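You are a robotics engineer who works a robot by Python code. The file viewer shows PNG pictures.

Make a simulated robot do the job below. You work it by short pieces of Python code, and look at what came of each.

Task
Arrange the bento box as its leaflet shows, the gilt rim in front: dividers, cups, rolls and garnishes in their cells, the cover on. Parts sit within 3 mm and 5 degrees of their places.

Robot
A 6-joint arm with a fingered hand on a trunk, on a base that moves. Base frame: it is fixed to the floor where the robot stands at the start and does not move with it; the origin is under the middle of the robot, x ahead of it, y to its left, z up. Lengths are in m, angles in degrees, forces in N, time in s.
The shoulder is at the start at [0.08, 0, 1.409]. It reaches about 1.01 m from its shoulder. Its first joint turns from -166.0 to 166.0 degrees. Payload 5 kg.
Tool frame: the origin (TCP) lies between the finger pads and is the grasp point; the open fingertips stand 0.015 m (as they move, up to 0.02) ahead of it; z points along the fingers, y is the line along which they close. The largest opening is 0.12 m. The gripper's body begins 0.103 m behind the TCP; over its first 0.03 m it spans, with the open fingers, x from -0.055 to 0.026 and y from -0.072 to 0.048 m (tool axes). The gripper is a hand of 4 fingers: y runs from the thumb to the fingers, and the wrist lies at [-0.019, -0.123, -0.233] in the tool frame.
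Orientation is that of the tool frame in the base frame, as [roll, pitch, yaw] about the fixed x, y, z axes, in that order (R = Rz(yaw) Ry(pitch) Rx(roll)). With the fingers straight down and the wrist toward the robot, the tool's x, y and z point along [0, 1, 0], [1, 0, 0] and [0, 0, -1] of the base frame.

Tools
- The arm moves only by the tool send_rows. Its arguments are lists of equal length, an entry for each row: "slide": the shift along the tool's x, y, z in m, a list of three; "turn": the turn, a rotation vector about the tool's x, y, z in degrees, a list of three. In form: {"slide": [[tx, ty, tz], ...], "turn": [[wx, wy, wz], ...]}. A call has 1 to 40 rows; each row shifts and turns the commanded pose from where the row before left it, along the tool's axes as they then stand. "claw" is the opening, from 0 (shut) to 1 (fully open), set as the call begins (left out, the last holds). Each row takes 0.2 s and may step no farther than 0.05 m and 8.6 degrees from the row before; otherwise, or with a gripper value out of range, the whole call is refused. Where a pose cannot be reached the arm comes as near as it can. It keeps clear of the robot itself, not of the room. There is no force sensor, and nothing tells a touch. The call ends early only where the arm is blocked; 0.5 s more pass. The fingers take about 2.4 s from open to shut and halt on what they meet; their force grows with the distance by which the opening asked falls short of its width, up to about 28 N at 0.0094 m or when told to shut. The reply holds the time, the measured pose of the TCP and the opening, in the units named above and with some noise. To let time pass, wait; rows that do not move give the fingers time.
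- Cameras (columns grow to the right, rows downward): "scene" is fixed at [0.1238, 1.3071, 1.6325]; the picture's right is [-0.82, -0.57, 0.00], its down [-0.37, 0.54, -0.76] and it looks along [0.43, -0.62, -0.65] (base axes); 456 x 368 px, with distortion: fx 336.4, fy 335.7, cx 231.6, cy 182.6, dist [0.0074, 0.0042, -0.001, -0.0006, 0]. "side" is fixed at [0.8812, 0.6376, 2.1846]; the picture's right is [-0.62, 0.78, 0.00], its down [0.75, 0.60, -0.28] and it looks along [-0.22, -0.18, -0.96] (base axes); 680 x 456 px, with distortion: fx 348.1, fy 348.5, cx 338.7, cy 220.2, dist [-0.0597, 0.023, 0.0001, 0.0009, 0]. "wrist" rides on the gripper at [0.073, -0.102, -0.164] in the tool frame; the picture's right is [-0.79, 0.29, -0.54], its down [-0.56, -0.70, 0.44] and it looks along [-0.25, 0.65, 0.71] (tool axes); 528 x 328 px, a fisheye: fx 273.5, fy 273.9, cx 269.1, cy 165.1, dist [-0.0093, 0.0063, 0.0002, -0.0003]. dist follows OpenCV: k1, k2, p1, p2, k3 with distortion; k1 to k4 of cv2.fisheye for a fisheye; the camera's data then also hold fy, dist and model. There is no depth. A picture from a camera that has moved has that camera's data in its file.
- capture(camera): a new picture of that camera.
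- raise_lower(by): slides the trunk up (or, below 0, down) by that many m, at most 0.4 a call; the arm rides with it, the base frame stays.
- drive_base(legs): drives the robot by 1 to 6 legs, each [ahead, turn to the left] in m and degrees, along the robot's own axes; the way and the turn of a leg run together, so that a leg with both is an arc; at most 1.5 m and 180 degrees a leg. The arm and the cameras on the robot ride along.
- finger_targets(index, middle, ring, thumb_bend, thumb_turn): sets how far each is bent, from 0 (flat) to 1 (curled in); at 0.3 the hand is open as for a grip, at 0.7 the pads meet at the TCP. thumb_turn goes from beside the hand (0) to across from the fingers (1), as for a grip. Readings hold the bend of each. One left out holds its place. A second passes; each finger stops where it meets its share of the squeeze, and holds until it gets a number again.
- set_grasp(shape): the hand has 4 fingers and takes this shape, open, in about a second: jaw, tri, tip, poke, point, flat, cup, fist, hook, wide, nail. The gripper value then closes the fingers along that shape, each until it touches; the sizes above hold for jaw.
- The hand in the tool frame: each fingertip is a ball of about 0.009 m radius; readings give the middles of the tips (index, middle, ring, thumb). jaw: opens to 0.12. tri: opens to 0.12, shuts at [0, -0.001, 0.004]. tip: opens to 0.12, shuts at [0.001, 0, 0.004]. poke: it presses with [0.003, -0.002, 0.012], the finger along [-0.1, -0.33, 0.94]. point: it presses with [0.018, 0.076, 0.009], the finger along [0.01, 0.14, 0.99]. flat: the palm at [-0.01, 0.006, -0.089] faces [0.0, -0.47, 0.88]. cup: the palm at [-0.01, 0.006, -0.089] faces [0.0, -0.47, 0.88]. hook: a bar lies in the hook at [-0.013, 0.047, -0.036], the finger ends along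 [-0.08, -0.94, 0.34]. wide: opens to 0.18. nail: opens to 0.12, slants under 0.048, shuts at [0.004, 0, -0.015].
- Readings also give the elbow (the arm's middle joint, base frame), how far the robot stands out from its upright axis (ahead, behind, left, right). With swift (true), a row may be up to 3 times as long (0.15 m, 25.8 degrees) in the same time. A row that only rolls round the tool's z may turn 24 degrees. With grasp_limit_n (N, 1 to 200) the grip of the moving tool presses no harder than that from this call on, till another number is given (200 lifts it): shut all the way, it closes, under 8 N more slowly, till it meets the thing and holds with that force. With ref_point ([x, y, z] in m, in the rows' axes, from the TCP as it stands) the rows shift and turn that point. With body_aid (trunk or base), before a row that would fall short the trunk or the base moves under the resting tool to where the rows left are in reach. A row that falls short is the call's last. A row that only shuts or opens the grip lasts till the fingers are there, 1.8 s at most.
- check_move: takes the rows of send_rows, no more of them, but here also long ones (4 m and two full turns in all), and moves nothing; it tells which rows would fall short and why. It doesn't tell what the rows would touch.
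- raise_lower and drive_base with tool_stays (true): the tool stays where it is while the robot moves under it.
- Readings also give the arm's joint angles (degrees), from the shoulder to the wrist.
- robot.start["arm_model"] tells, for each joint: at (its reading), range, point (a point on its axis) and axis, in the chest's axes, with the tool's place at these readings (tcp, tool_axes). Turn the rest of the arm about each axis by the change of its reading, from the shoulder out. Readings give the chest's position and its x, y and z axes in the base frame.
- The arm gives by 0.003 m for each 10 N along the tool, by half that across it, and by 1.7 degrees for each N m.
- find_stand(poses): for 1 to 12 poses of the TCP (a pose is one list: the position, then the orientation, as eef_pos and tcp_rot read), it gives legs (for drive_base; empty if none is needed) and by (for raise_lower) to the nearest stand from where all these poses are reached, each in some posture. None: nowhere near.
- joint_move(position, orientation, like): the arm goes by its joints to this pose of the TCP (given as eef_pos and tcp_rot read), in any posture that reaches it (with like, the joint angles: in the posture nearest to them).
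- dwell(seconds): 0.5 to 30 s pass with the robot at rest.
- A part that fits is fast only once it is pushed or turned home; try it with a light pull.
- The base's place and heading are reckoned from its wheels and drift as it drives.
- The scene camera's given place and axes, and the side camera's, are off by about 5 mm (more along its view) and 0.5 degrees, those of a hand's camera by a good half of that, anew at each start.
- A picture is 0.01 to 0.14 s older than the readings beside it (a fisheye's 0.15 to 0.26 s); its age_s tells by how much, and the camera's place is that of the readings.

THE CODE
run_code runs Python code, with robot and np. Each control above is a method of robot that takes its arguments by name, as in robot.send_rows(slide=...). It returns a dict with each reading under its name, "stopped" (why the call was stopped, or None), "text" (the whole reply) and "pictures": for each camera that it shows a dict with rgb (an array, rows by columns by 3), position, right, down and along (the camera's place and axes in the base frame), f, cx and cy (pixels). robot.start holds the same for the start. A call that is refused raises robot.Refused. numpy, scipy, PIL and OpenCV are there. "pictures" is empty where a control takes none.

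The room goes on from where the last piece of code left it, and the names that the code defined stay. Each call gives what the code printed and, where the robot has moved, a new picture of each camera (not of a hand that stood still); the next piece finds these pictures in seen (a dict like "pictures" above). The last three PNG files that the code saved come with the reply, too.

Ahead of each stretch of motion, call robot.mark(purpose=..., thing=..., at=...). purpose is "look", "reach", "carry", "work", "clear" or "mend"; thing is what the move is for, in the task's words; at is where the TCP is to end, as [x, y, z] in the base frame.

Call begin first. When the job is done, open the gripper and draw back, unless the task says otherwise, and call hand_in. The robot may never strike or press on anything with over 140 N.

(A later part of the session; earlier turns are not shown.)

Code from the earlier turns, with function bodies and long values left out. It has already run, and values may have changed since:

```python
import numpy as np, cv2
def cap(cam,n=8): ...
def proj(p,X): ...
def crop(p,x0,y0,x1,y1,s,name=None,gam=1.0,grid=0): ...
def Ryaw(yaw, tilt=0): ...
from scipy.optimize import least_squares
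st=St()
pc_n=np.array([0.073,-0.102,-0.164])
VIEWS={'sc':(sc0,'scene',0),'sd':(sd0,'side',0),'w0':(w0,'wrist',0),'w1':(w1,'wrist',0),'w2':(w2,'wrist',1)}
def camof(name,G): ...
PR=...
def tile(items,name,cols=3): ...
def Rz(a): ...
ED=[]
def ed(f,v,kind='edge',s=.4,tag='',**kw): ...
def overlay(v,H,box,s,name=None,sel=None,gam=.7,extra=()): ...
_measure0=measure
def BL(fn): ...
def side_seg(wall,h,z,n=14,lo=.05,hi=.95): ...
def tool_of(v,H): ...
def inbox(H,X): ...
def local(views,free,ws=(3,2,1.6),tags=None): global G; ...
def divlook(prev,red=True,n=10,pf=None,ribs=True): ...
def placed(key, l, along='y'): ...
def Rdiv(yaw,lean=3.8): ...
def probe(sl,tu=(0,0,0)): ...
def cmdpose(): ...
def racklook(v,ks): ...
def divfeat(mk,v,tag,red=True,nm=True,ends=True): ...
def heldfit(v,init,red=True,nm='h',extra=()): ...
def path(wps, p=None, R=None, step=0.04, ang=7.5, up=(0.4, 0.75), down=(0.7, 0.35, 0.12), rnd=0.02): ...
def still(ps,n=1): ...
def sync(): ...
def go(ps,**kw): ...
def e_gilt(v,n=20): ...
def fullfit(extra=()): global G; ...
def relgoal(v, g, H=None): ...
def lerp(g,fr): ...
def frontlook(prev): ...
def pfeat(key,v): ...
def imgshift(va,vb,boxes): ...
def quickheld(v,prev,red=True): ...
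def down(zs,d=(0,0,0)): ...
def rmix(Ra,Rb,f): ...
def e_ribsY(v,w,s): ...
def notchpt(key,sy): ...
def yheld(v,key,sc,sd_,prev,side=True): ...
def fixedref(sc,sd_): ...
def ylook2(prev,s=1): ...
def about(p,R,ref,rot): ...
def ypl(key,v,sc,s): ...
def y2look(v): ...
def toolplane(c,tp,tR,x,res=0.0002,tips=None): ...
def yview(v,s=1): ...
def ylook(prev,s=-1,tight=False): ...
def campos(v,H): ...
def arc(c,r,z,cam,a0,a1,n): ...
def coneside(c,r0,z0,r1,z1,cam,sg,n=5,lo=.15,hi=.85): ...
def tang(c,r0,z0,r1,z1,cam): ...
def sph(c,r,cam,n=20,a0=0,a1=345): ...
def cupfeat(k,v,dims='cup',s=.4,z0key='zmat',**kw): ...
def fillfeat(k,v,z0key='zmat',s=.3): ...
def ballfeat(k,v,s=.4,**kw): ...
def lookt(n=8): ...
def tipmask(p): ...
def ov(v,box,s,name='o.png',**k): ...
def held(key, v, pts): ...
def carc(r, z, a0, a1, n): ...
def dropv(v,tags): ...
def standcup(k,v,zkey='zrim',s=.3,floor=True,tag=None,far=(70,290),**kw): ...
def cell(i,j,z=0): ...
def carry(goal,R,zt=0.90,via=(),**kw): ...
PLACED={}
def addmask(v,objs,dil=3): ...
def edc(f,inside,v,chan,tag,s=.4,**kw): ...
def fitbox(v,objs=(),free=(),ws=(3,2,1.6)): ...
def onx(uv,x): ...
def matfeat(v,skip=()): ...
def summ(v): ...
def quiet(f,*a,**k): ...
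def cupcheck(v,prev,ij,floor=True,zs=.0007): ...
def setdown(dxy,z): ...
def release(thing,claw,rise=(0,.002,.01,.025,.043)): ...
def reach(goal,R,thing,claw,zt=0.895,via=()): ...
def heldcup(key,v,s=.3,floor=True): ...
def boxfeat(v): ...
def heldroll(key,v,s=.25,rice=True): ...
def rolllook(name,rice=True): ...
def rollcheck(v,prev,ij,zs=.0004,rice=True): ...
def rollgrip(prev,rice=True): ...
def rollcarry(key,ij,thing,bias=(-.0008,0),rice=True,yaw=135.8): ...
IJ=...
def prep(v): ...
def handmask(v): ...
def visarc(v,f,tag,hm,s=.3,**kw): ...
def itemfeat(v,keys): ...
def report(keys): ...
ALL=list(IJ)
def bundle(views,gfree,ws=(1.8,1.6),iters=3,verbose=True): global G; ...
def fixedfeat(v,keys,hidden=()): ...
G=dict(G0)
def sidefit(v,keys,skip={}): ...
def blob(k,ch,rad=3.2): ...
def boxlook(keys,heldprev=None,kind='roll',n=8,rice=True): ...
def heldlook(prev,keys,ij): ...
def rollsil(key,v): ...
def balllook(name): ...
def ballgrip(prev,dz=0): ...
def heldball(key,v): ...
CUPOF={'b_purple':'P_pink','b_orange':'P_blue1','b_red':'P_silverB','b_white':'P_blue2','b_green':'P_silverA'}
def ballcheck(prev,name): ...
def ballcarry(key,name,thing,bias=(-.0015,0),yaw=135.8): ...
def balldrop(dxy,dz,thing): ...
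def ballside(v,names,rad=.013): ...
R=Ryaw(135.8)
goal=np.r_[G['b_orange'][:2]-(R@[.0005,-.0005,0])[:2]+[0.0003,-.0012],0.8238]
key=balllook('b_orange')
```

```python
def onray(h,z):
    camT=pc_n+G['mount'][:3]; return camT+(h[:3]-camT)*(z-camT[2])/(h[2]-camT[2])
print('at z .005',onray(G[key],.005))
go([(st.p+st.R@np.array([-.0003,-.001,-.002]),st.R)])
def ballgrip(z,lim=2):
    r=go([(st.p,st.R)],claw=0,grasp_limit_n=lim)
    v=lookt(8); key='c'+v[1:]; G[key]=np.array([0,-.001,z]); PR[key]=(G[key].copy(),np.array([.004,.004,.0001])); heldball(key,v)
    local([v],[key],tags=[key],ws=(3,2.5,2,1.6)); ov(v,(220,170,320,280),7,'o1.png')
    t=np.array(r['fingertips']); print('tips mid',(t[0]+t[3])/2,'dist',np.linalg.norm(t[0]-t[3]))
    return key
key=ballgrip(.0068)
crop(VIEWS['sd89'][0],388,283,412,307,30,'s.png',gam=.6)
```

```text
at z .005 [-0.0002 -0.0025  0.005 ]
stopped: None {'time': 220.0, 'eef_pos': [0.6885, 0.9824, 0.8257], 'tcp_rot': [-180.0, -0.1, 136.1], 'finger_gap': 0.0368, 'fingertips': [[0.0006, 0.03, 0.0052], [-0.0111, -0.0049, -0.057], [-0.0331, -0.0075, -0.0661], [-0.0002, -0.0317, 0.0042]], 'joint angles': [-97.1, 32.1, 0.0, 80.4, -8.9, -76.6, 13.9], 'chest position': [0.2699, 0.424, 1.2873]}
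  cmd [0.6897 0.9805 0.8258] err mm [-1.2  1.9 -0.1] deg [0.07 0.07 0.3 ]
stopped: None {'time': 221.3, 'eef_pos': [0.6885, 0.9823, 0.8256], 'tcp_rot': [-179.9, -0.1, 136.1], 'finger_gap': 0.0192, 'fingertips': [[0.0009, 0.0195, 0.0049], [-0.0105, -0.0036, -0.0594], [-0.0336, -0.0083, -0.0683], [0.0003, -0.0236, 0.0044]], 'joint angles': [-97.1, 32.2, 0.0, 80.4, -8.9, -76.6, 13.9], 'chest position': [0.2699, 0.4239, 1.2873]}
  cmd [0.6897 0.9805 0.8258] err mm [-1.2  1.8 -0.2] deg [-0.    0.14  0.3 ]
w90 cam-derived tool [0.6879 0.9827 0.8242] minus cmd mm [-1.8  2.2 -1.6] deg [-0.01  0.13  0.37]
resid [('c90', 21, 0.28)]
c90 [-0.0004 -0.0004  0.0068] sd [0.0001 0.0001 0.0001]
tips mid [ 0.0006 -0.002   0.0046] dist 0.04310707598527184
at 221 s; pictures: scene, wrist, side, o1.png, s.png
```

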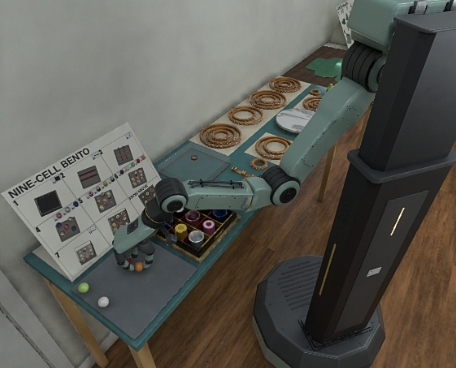

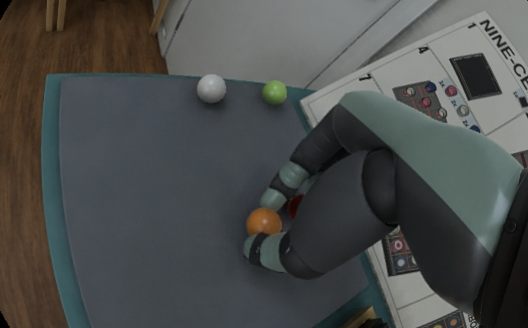

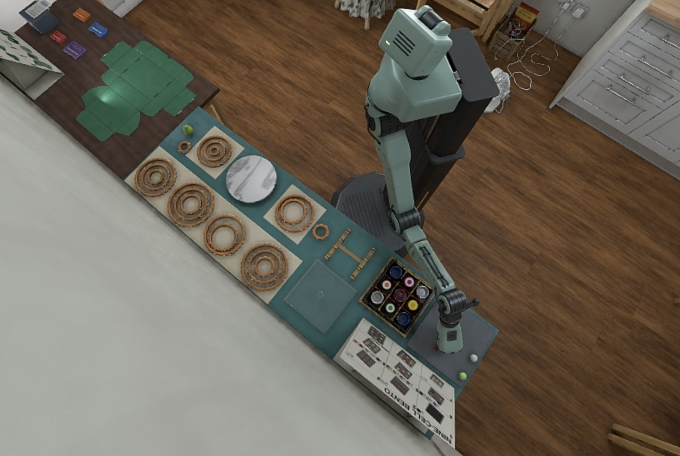

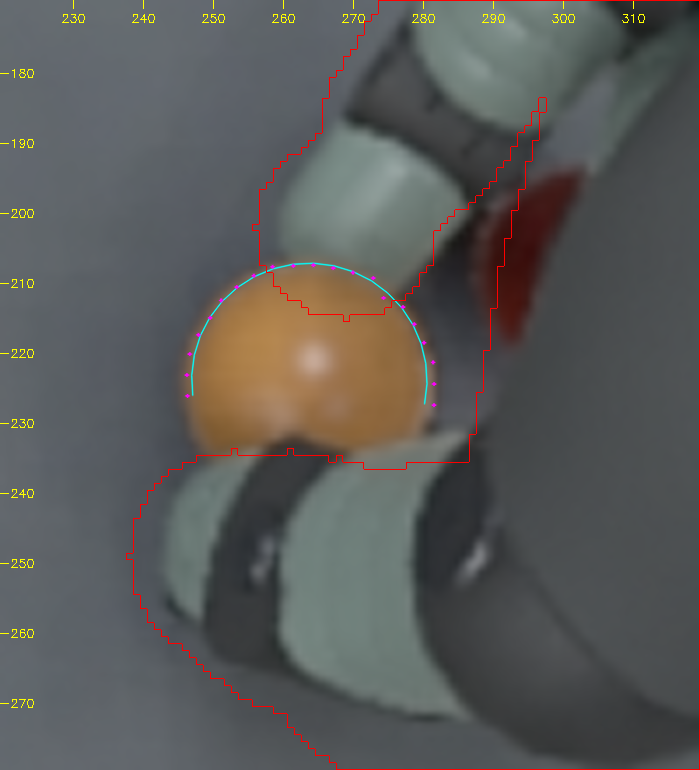

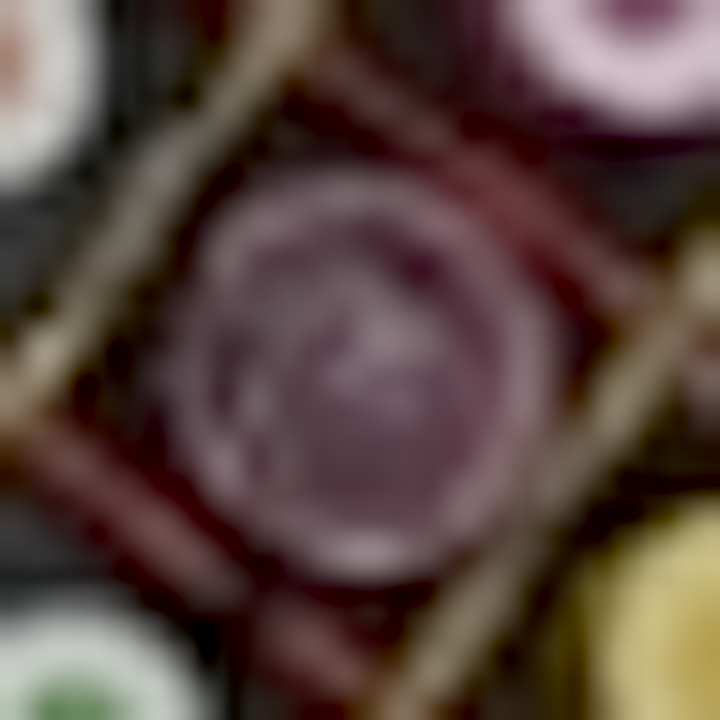

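```python
def ballcheck(prev,name):
    cup=CUPOF[name]; v=boxlook([k for k in ALL if k!=cup]); tp,tR=tool_of(v,G)
    key='c'+v[1:]; G[key]=G[prev].copy(); PR[key]=(G[key].copy(),np.array([.004,.004,.0001])); heldball(key,v)
    local([v],[key],tags=[key],ws=(3,2,1.6)); X=tp+tR@G[key][:3]; tgt=(G[cup]+cell(*IJ[cup])[:2])/2
    err=X[:2]-tgt; print('ball',X,'err to target mm',(err*1000).round(1),'tool z',tp[2].round(4)); ov(v,(130,150,340,328),5); return key,err,tp
key,err,tp=ballcarry(key,'b_orange','orange garnish',bias=(-.0013,-.0002))
```

```text
12
[[0.6897 0.9805 0.8336]
 [0.6897 0.9805 0.8492]
 [0.6899 0.9798 0.8734]
 [0.6948 0.9609 0.8858]
 [0.7185 0.8706 0.8897]
 [0.7264 0.8405 0.8911]
 [0.7309 0.8234 0.8876]
 [0.7322 0.8185 0.8789]
 [0.7322 0.8185 0.8711]
 [0.7322 0.8185 0.868 ]]
stopped: None {'time': 224.0, 'eef_pos': [0.7313, 0.8185, 0.8679], 'tcp_rot': [-179.9, -0.1, 136.1], 'finger_gap': 0.0203, 'fingertips': [[0.0009, 0.0195, 0.0049], [-0.0109, -0.0044, -0.0607], [-0.0333, -0.0074, -0.0696], [0.0003, -0.0236, 0.0044]], 'joint angles': [-82.7, 20.9, 0.0, 107.4, 0.0, -91.4, 0.2], 'chest position': [0.2699, 0.4239, 1.2873]}
  cmd [0.7322 0.8185 0.868 ] err mm [-0.9  0.  -0.1] deg [-0.    0.14  0.3 ]
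w91 cam-derived tool [0.7305 0.8181 0.8677] minus cmd mm [-1.7 -0.4 -0.3] deg [-0.02  0.1   0.37]
{'b_red': (20, 0.25), 'b_green': (19, 0.5), 'b_white': (20, 0.36), 'pB': (5, 0.07), 'pF': (7, 0.87), 'pL': (15, 0.27), 'gilt': (12, 0.24), 'boardL': (14, 0.28), 'rimoutB': (4, 0.32), 'P_pink': (12, 0.5), 'P_silverA': (27, 0.57), 'R_green': (16, 0.19), 'R_yellow': (16, 0.16)}
tool [0.733  0.8194 0.8687] minus cmd [0.8 0.9 0.7]
resid [('c91', 21, 0.4)]
c91 [-0.0001 -0.0002  0.0067] sd [0.0001 0.0001 0.0001]
ball [0.7328 0.8192 0.8619] err to target mm [-0.7  1.1] tool z 0.8687
at 224 s; pictures: scene, wrist, side, o.png
```

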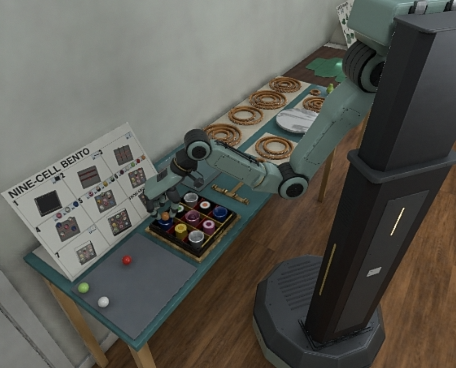

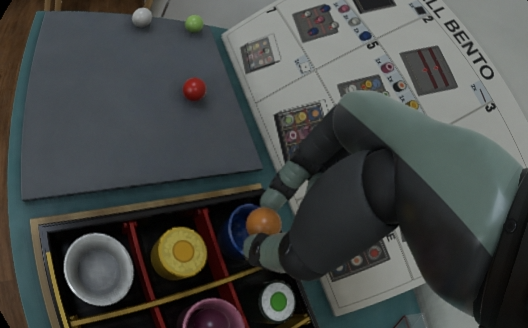

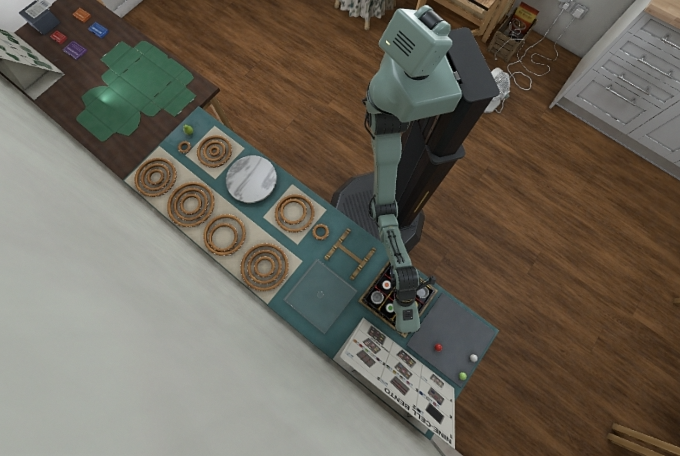

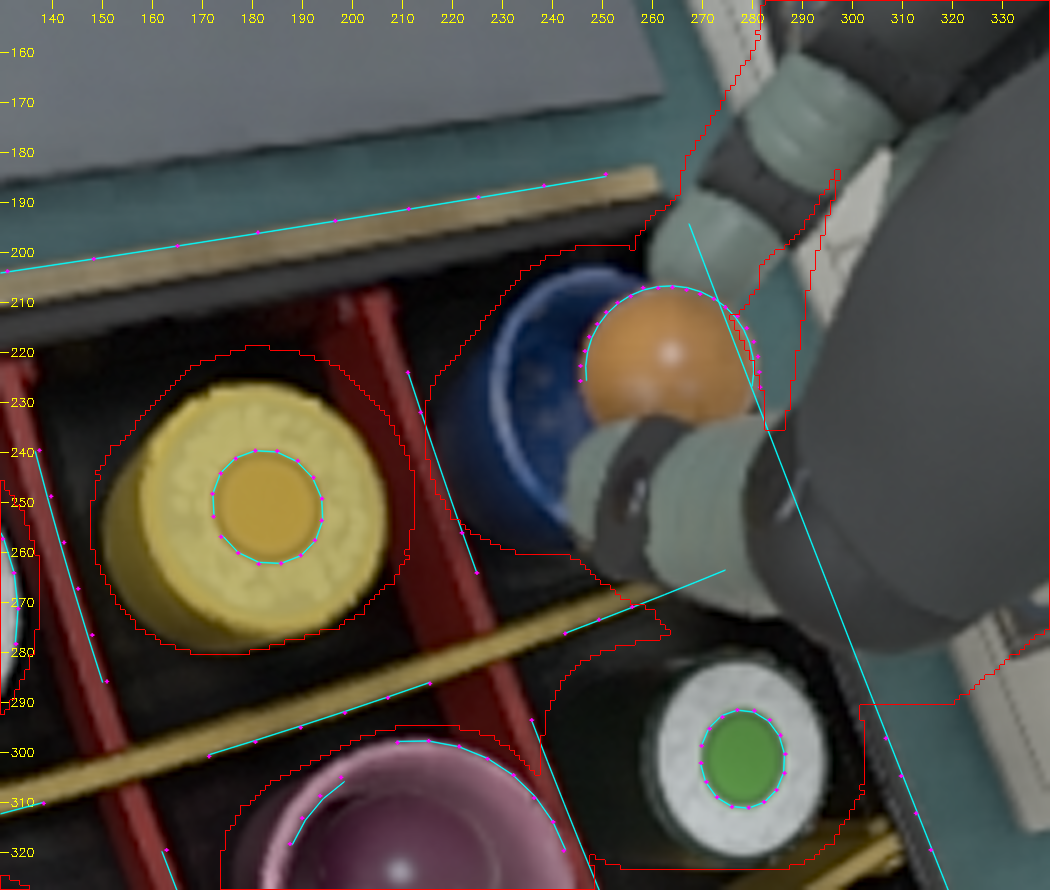

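```python
quiet(local,['w85','w88','w91'],['pF'],tags=['pF']); print(G['pF'])
def balldrop(dxy,dz,thing,claw=.30):
    d=np.r_[dxy,0]; go(still([(st.p+d*a+[0,0,-dz*b],st.R) for a,b in ((.8,.6),(1,1))]),grasp_limit_n=1)
    va=lookt(6)
    robot.mark(purpose='clear',thing=thing,at=[float(st.p[0]),float(st.p[1]),float(st.p[2]+.03)])
    go(down([0,-.004,-.015,-.027,-.031]),claw=claw); return va
G['zball']=0.838; PR['zball']=(0.838,.001); G['rball']=.0133
def restball(name,v,rad=.0133,search=.004,show=True):
    cup=CUPOF[name]; c=camof(v,G); hm=handmask(v); best=None
    rim=np.round(proj(c,arc(G[cup],.0198,G['zbox'],c['position'],0,355,72))*16).astype(np.int32); im=np.zeros((328,528),np.uint8); cv2.fillPoly(im,[rim],1,cv2.LINE_8,4)
    near=arc(G[cup],.0198,G['zbox'],c['position'],0,0,1)
    f=lambda x:sph(np.r_[x[:2],G['zball']],x[2],c['position'],n=36,a1=350)
    for dx in (-search,0,search):
        for dy in (-search,0,search):
            x=np.r_[G[cup]+[dx,dy],rad]
            for w in (3,2,1.5):
                m,n,ok=_measure0(c,f(x),w=w,mincon=6); u=np.clip(np.round(proj(c,f(x))).astype(int),0,[527,327]); vis=(hm[u[:,1],u[:,0]]==0)&(im[u[:,1],u[:,0]]==1); ok&=vis
                if ok.sum()<8: break
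                x=least_squares(lambda x:np.r_[((proj(c,f(x))-m)*n).sum(1)[ok]/.3,(x[2]-rad)/.0002],x,loss='soft_l1',x_scale=.001).x
            if ok.sum()<8: continue
            res=((proj(c,f(x))-m)*n).sum(1)[ok]; sc_=-np.exp(-res**2/.3).sum()
            if best is None or sc_<best[0]: best=(sc_,x,ok.sum(),res.std(),m[ok])
    x=best[1]; b=inbox(G,np.r_[x[:2],0])[:2]
    print(name,v,'n',best[2],'rms',best[3].round(2),'r',x[2].round(4),'err to cell',((b-np.array(IJ[cup])*.0624)*1000).round(1),'to cup',((x[:2]-G[cup])*1000).round(1))
    u=np.round(proj(c,np.r_[G[cup],.842])[0]).astype(int); x0=int(np.clip(u[0]-42,0,444)); y0=int(np.clip(u[1]-42,0,244))
    a=overlay(v,G,(x0,y0,x0+84,y0+84),7,None,sel=[],extra=[np.vstack([f(x),f(x)[:1]]),arc(G[cup],.0236,G['zbox'],c['position'],0,360,48)])
    for m in best[4]: cv2.circle(a,(int((m[0]-x0+.5)*7),int((m[1]-y0+.5)*7)),2,(255,0,255),-1)
    return x,a
va=balldrop([.0003,-.0012],.0065,'orange garnish')
v=boxlook(ALL); x,a=restball('b_orange',v); x2,a2=restball('b_purple',v); tile([a,a2],'o.png',2)
```

```text
[-0.0306  0.      0.8337  0.8333  0.6163]
stopped: None {'time': 225.1, 'eef_pos': [0.7322, 0.8169, 0.8622], 'tcp_rot': [-179.9, -0.1, 136.1], 'finger_gap': 0.021, 'fingertips': [[0.0014, 0.0179, 0.0052], [-0.0106, -0.004, -0.0587], [-0.0325, -0.0085, -0.0683], [0.0002, -0.0242, 0.0037]], 'joint angles': [-82.5, 20.3, 0.0, 107.1, 0.1, -90.5, 0.0], 'chest position': [0.2699, 0.4239, 1.2873]}
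  cmd [0.7325 0.8173 0.8615] err mm [-0.3 -0.4  0.7] deg [-0.    0.14  0.3 ]
w92 cam-derived tool [0.7327 0.8172 0.8606] minus cmd mm [ 0.2 -0.1 -0.9] deg [0.08 0.1  0.4 ]
stopped: None {'time': 227.4, 'eef_pos': [0.7317, 0.8186, 0.8927], 'tcp_rot': [-180.0, -0.1, 136.1], 'finger_gap': 0.0331, 'fingertips': [[0.0009, 0.0265, 0.0053], [-0.0121, -0.0042, -0.0557], [-0.0328, -0.0078, -0.0658], [-0.0001, -0.0281, 0.0042]], 'joint angles': [-82.5, 22.6, 0.0, 109.4, 0.1, -95.0, 0.0], 'chest position': [0.2699, 0.4239, 1.2873]}
  cmd [0.7325 0.8173 0.8925] err mm [-0.8  1.3  0.2] deg [0.07 0.07 0.3 ]
w93 cam-derived tool [0.7318 0.8179 0.8915] minus cmd mm [-0.7  0.7 -1. ] deg [0.   0.03 0.33]
{'b_red': (20, 0.29), 'b_green': (20, 0.56), 'b_white': (20, 0.29), 'pB': (4, 0.08), 'pF': (7, 0.06), 'pL': (15, 0.27), 'gilt': (12, 0.13), 'boardL': (14, 0.33), 'rimoutB': (11, 0.19), 'P_blue1': (22, 0.32), 'P_pink': (13, 0.43), 'P_silverA': (25, 0.49), 'R_green': (16, 0.22), 'R_yellow': (16, 0.18)}
tool [0.7334 0.8176 0.889 ] minus cmd [ 0.9  0.3 -3.5]
b_orange w93 n 29 rms 0.17 r 0.0135 err to cell [0.7 2.8] to cup [0.7 3.1]
b_purple w93 n 18 rms 0.37 r 0.0132 err to cell [1.4 3.3] to cup [0.5 2.6]
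at 227 s; pictures: scene, wrist, side, o.png
```

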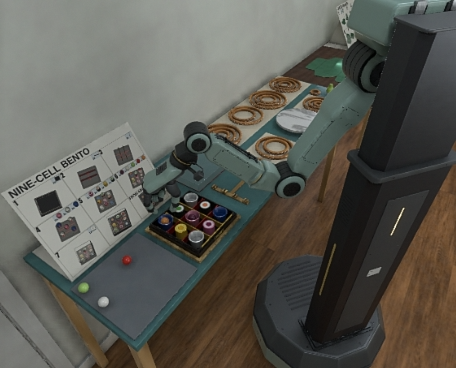

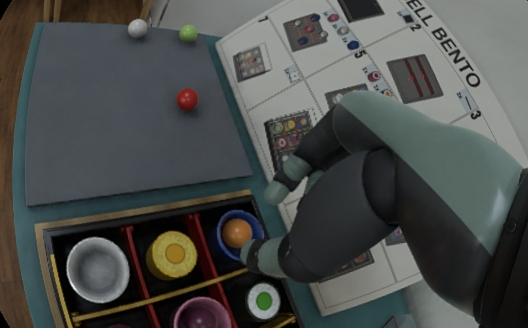

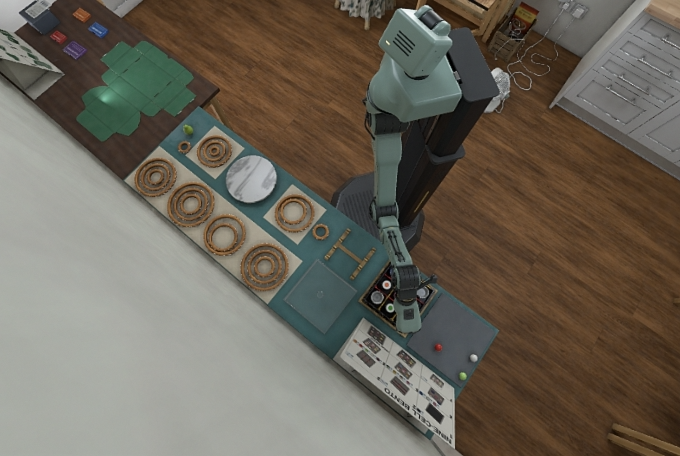

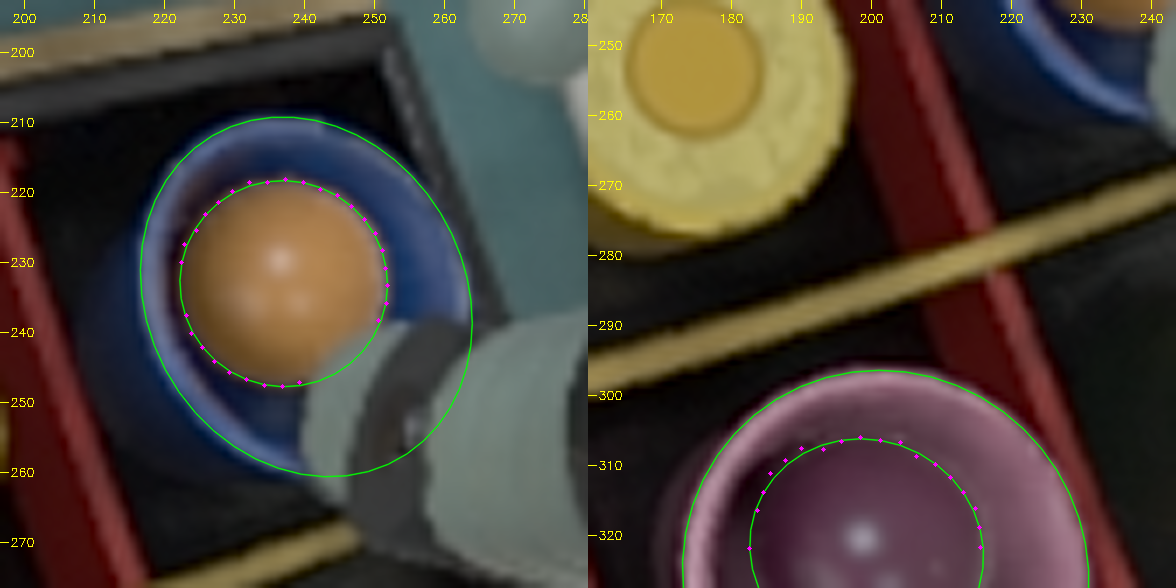

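```python
R=Ryaw(135.8); goal=np.r_[G['b_red'][:2]-(R@[.0005,-.0005,0])[:2]+[-0.0002,-.0015],0.8258]
reach(goal,R,'red garnish',0.35,zt=0.89)
key=balllook('b_red'); print('at z .007',onray(G[key],.007))
VIEWS['sd94']=(cap('side',24),'side',0); VIEWS['sc94']=(cap('scene',24),'scene',0)
o=ballside('sd94',['b_orange'],rad=.0135)
for z in (.832,.834,.836,.838,.840):
    G['zball']=z; restball('b_orange','w93',rad=.0135)
G['zball']=.838
overlay('sc94',G,(150,188,240,250),12,'s2.png')
```

```text
10
stopped: None {'time': 229.7, 'eef_pos': [0.7341, 0.9851, 0.8249], 'tcp_rot': [-179.9, -0.1, 136.1], 'finger_gap': 0.0384, 'fingertips': [[-0.0001, 0.0296, 0.0056], [-0.0121, -0.0042, -0.0557], [-0.0328, -0.0078, -0.0658], [-0.0001, -0.0318, 0.0041]], 'joint angles': [-93.5, 36.0, 0.0, 73.5, -6.8, -73.1, 10.8], 'chest position': [0.2699, 0.424, 1.2873]}
  cmd [0.7342 0.9843 0.8258] err mm [-0.1  0.8 -0.9] deg [-0.    0.14  0.3 ]
w94 cam-derived tool [0.7335 0.9845 0.8237] minus cmd mm [-0.7  0.2 -2.1] deg [-0.02  0.08  0.42]
{'b_green': (20, 0.46), 'b_white': (20, 0.14)}
[0.7345 0.9858 0.8244] expected [ 0.0006 -0.0006  0.0052]
resid [('c94', 31, -0.01)]
c94 [0.0011 0.     0.0056] sd [0.0003 0.0004 0.0006]
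at z .007 [0.0005 0.0009 0.007 ]
b_orange n 24 rms 0.19 r 0.0129 err to cell [0.2 2. ] to cup [0.2 2.3]
b_orange w93 n 26 rms 0.16 r 0.0139 err to cell [4.3 3.4] to cup [4.2 3.8]
b_orange w93 n 28 rms 0.17 r 0.0137 err to cell [3.1 3.2] to cup [3.1 3.6]
b_orange w93 n 27 rms 0.16 r 0.0136 err to cell [1.9 3. ] to cup [1.9 3.3]
b_orange w93 n 29 rms 0.18 r 0.0135 err to cell [0.7 2.8] to cup [0.7 3.1]
b_orange w93 n 27 rms 0.16 r 0.0134 err to cell [-0.5  2.5] to cup [-0.5  2.8]
at 230 s; pictures: scene, wrist, side, o1.png, s.png, s2.png
```

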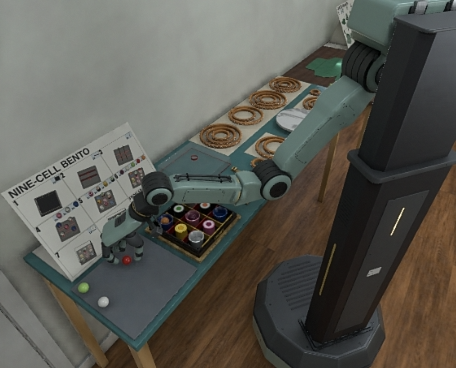

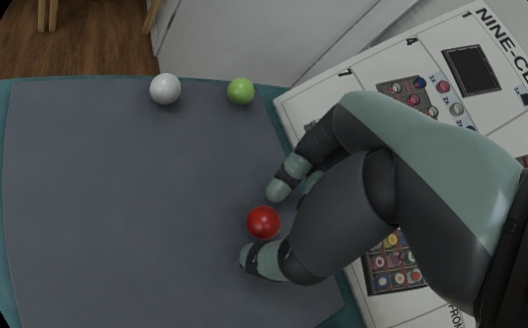

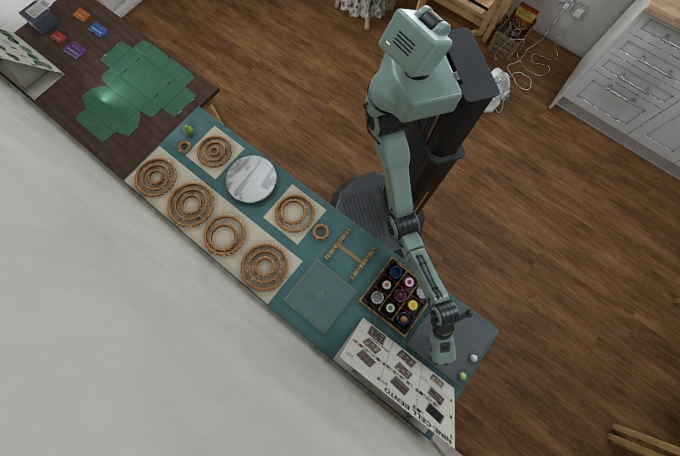

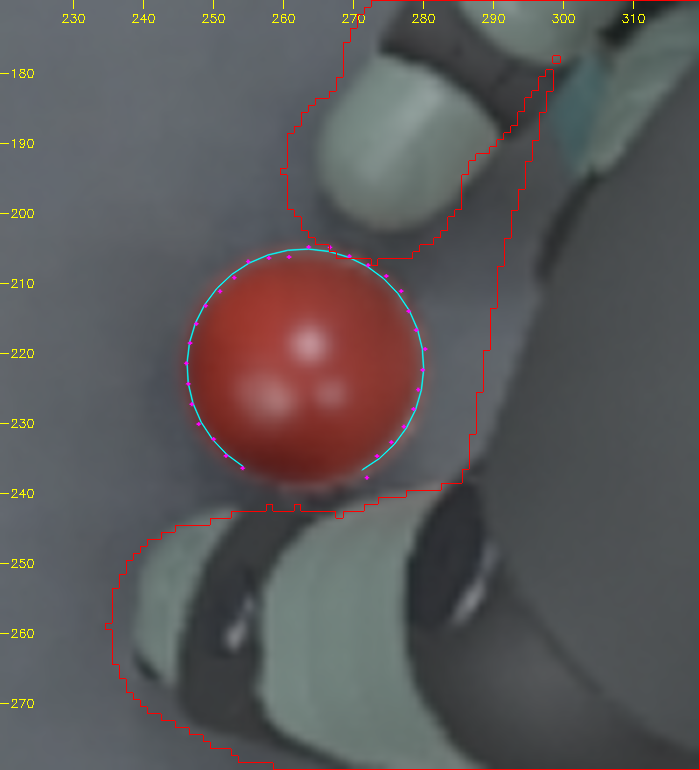

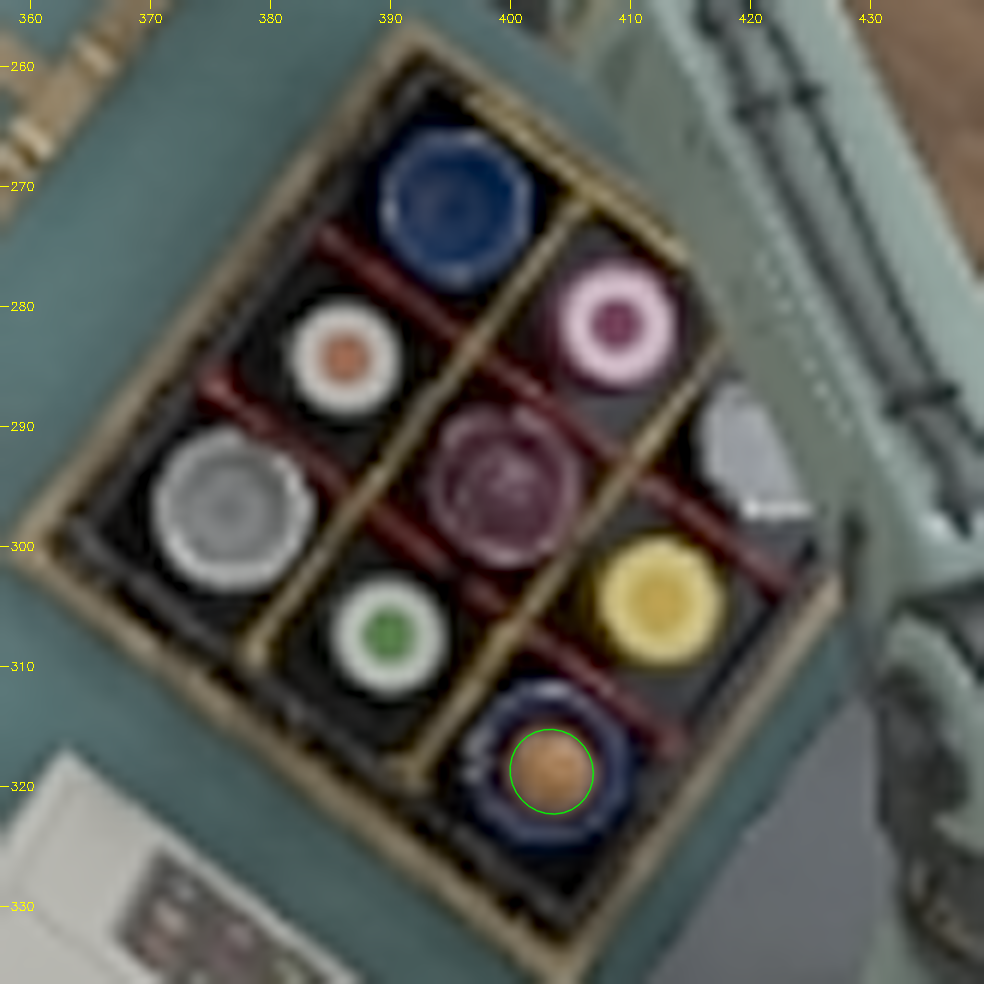

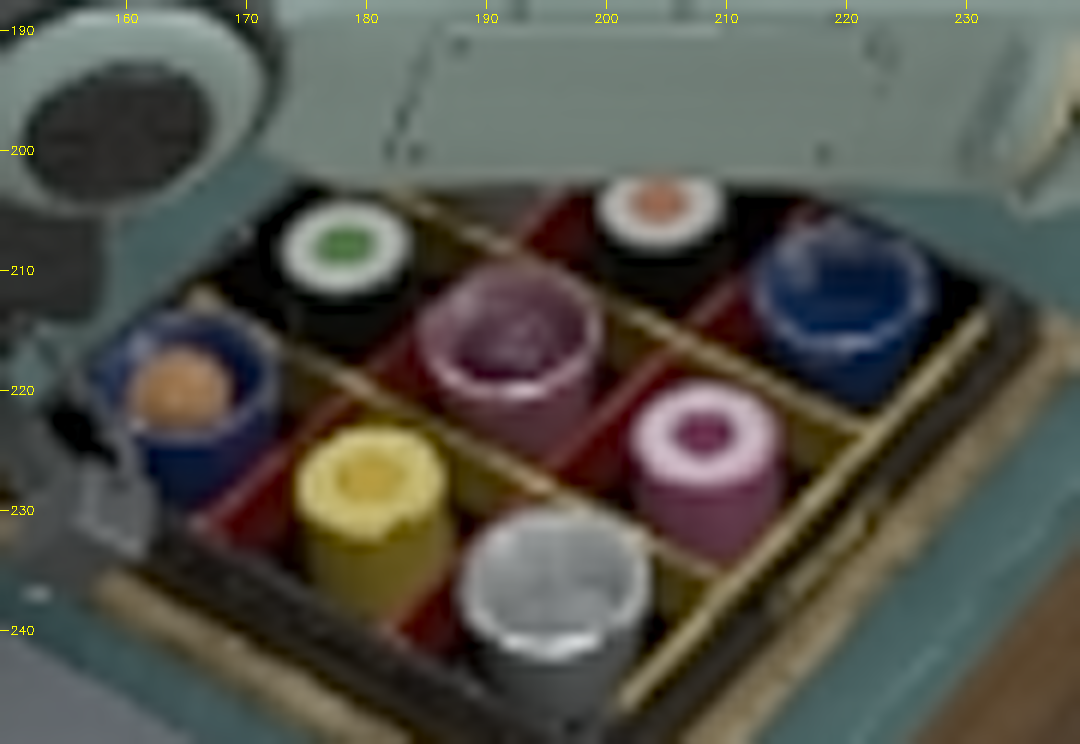

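```python
def fitview(v,keys):
    PR['n_'+v]=(np.zeros(6),np.array([.002]*3+[.12]*3)); G['n_'+v]=np.array([.0016,.0005,0,0,0,0]); ED[:]=[e for e in ED if e['v']!=v]
    addmask(v,list(PLACED.values())); matfeat(v); boxfeat(v)
    ed(BL(lambda H:side_seg('B',H['rim'][1],H['rim'][2],n=24,lo=.03,hi=.97)),v,tag='rimoutB',s=.4,mincon=15)
    quiet(local,[v],['n_'+v],ws=(3.5,2.5,2)); itemfeat(v,keys); quiet(local,[v],['n_'+v],ws=(2,1.6)); summ(v)
v='w92'; fitview(v,[k for k in ALL if k!='P_blue1']); tp,tR=tool_of(v,G)
G['c92']=G['c91'].copy(); PR['c92']=(G['c92'].copy(),np.array([.004,.004,.0001])); heldball('c92',v); local([v],['c92'],tags=['c92'])
X=tp+tR@G['c92']; print('tool',tp,'ball',X,'to cup',((X[:2]-G['P_blue1'])*1000).round(1))
G['zball']=.839; x,a=restball('b_purple',v)
keep=G['P_blue1'].copy(); quiet(local,['w93'],['P_blue1'],tags=['P_blue1']); print('cup moved',(G['P_blue1']-keep)*1000); G['P_blue1']=keep
tile([ov('w91',(220,170,320,280),6,None),ov(v,(220,170,320,280),6,None)],'o.png',2)
```

```text
{'b_green': (20, 0.55), 'pB': (3, 0.08), 'pF': (7, 0.06), 'pL': (14, 0.33), 'gilt': (12, 0.24), 'boardL': (14, 0.32), 'rimoutB': (5, 0.35), 'P_pink': (12, 0.47), 'P_silverA': (28, 0.51), 'R_green': (16, 0.22), 'R_yellow': (16, 0.16)}
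resid [('c92', 21, 0.36)]
c92 [-0.0002 -0.0008  0.0067] sd [0.0001 0.0001 0.0001]
tool [0.7337 0.8176 0.8605] ball [0.7333 0.8169 0.8538] to cup [-0.2 -0.9]
b_purple w92 n 15 rms 0.32 r 0.0118 err to cell [2.4 4.2] to cup [1.5 3.5]
cup moved [-0.0115 -0.1388]
at 230 s; pictures: o.png
```

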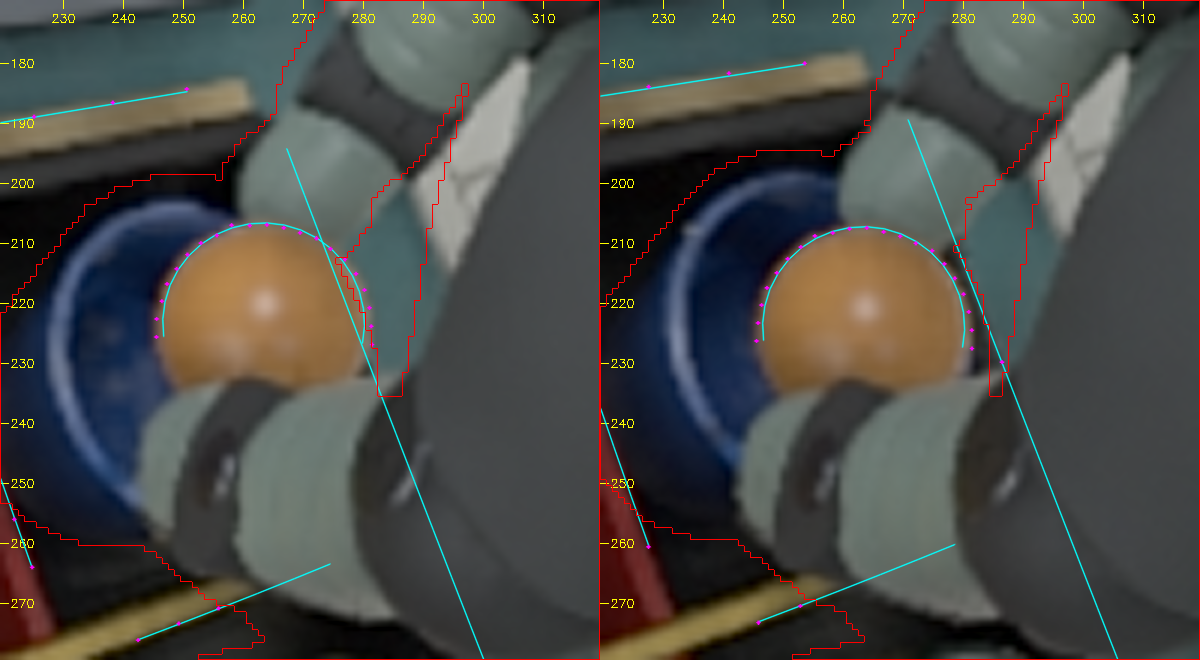

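```python
go([(st.p+st.R@np.array([.0005,.0005,-.0014]),st.R)])
key=ballgrip(.0068)
AIM=np.array([-.0003,-.0024])
def ballcheck(prev,name):
    cup=CUPOF[name]; v=boxlook([k for k in ALL if k!=cup]); tp,tR=tool_of(v,G)
    key='c'+v[1:]; G[key]=G[prev].copy(); PR[key]=(G[key].copy(),np.array([.004,.004,.0001])); heldball(key,v)
    local([v],[key],tags=[key],ws=(3,2,1.6)); X=tp+tR@G[key][:3]; tgt=(G[cup]+cell(*IJ[cup])[:2])/2+AIM
    err=X[:2]-tgt; print('ball',X,'err to aim mm',(err*1000).round(1),'to cup',((X[:2]-G[cup])*1000).round(1),'tool z',tp[2].round(4)); ov(v,(40,60,340,328),4); return key,err,tp,v
key,err,tp,v=ballcarry(key,'b_red','red garnish',bias=AIM+[-.0015,0])
its=[restball(k,v)[1] for k in ('b_purple','b_orange')]; tile(its,'b.png',2)
```

```text
stopped: None {'time': 230.2, 'eef_pos': [0.7314, 0.985, 0.8274], 'tcp_rot': [-180.0, -0.1, 136.1], 'finger_gap': 0.0384, 'fingertips': [[-0.0001, 0.0296, 0.0056], [-0.0121, -0.0042, -0.0557], [-0.0328, -0.0078, -0.0658], [-0.0001, -0.0318, 0.0041]], 'joint angles': [-93.6, 35.9, 0.0, 73.8, -6.9, -73.4, 10.9], 'chest position': [0.2699, 0.424, 1.2873]}
  cmd [0.7342 0.985  0.8272] err mm [-2.8 -0.   0.2] deg [0.07 0.07 0.3 ]
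stopped: None {'time': 231.5, 'eef_pos': [0.7316, 0.985, 0.8274], 'tcp_rot': [-179.9, -0.1, 136.1], 'finger_gap': 0.0187, 'fingertips': [[0.0005, 0.0199, 0.0049], [-0.0117, -0.0042, -0.0587], [-0.0334, -0.0084, -0.0678], [-0.0003, -0.0218, 0.0042]], 'joint angles': [-93.6, 36.0, 0.0, 73.8, -6.9, -73.4, 10.9], 'chest position': [0.27, 0.424, 1.2872]}
  cmd [0.7342 0.985  0.8272] err mm [-2.6 -0.   0.2] deg [-0.    0.14  0.3 ]
w95 cam-derived tool [0.7339 0.985  0.823 ] minus cmd mm [-0.3  0.  -4.2] deg [0.04 0.09 0.31]
resid [('c95', 21, -0.05)]
c95 [-0.0007 -0.0004  0.0068] sd [0.0001 0.0001 0.0001]
tips mid [ 0.0001 -0.0009  0.0046] dist 0.04171354696019028
15
[[0.7342 0.985  0.8357]
 [0.7342 0.985  0.8527]
 [0.7342 0.9826 0.8776]
 [0.734  0.9562 0.8857]
 [0.7326 0.7523 0.8905]
 [0.7323 0.7183 0.8914]
 [0.7322 0.6978 0.8886]
 [0.7321 0.6914 0.8799]
 [0.7321 0.6914 0.8714]
 [0.7321 0.6914 0.868 ]]
stopped: None {'time': 235.0, 'eef_pos': [0.7307, 0.6931, 0.8698], 'tcp_rot': [-179.9, -0.1, 136.1], 'finger_gap': 0.019, 'fingertips': [[0.0005, 0.0199, 0.0049], [-0.0124, -0.0043, -0.0594], [-0.0329, -0.0074, -0.0687], [-0.0003, -0.0218, 0.0042]], 'joint angles': [-69.9, 11.3, 0.0, 122.2, 7.7, -97.2, -9.2], 'chest position': [0.2697, 0.4238, 1.2873]}
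  cmd [0.7321 0.6914 0.868 ] err mm [-1.4  1.7  1.8] deg [-0.    0.14  0.3 ]
w96 cam-derived tool [0.7316 0.6943 0.8682] minus cmd mm [-0.5  2.9  0.2] deg [0.03 0.11 0.35]
{'pB': (9, 0.1), 'pF': (18, 0.1), 'pL': (6, 0.15), 'pR': (16, 0.3), 'gilt': (40, 0.25), 'rimoutB': (13, 0.16), 'P_blue1': (29, 0.23), 'P_pink': (28, 0.61), 'P_blue2': (24, 0.24), 'P_silverA': (29, 0.23), 'R_green': (16, 0.14), 'R_pink': (16, 0.2), 'R_yellow': (16, 0.18), 'R_salmon': (16, 0.19)}
tool [0.7331 0.6935 0.868 ] minus cmd [ 0.9  2.2 -0. ]
resid [('c96', 21, 0.1)]
c96 [-0.0005 -0.0006  0.0068] sd [0.0001 0.0001 0.0001]
ball [0.733  0.6927 0.8612] err to aim mm [-0.9  2.2] to cup [-0.2  0.1] tool z 0.868
b_purple w96 n 35 rms 0.71 r 0.0129 err to cell [1.2 2.7] to cup [0.3 2. ]
b_orange w96 n 25 rms 0.23 r 0.0135 err to cell [0.  1.6] to cup [0.  1.9]
at 235 s; pictures: scene, wrist, side, o1.png, o.png, b.png
```

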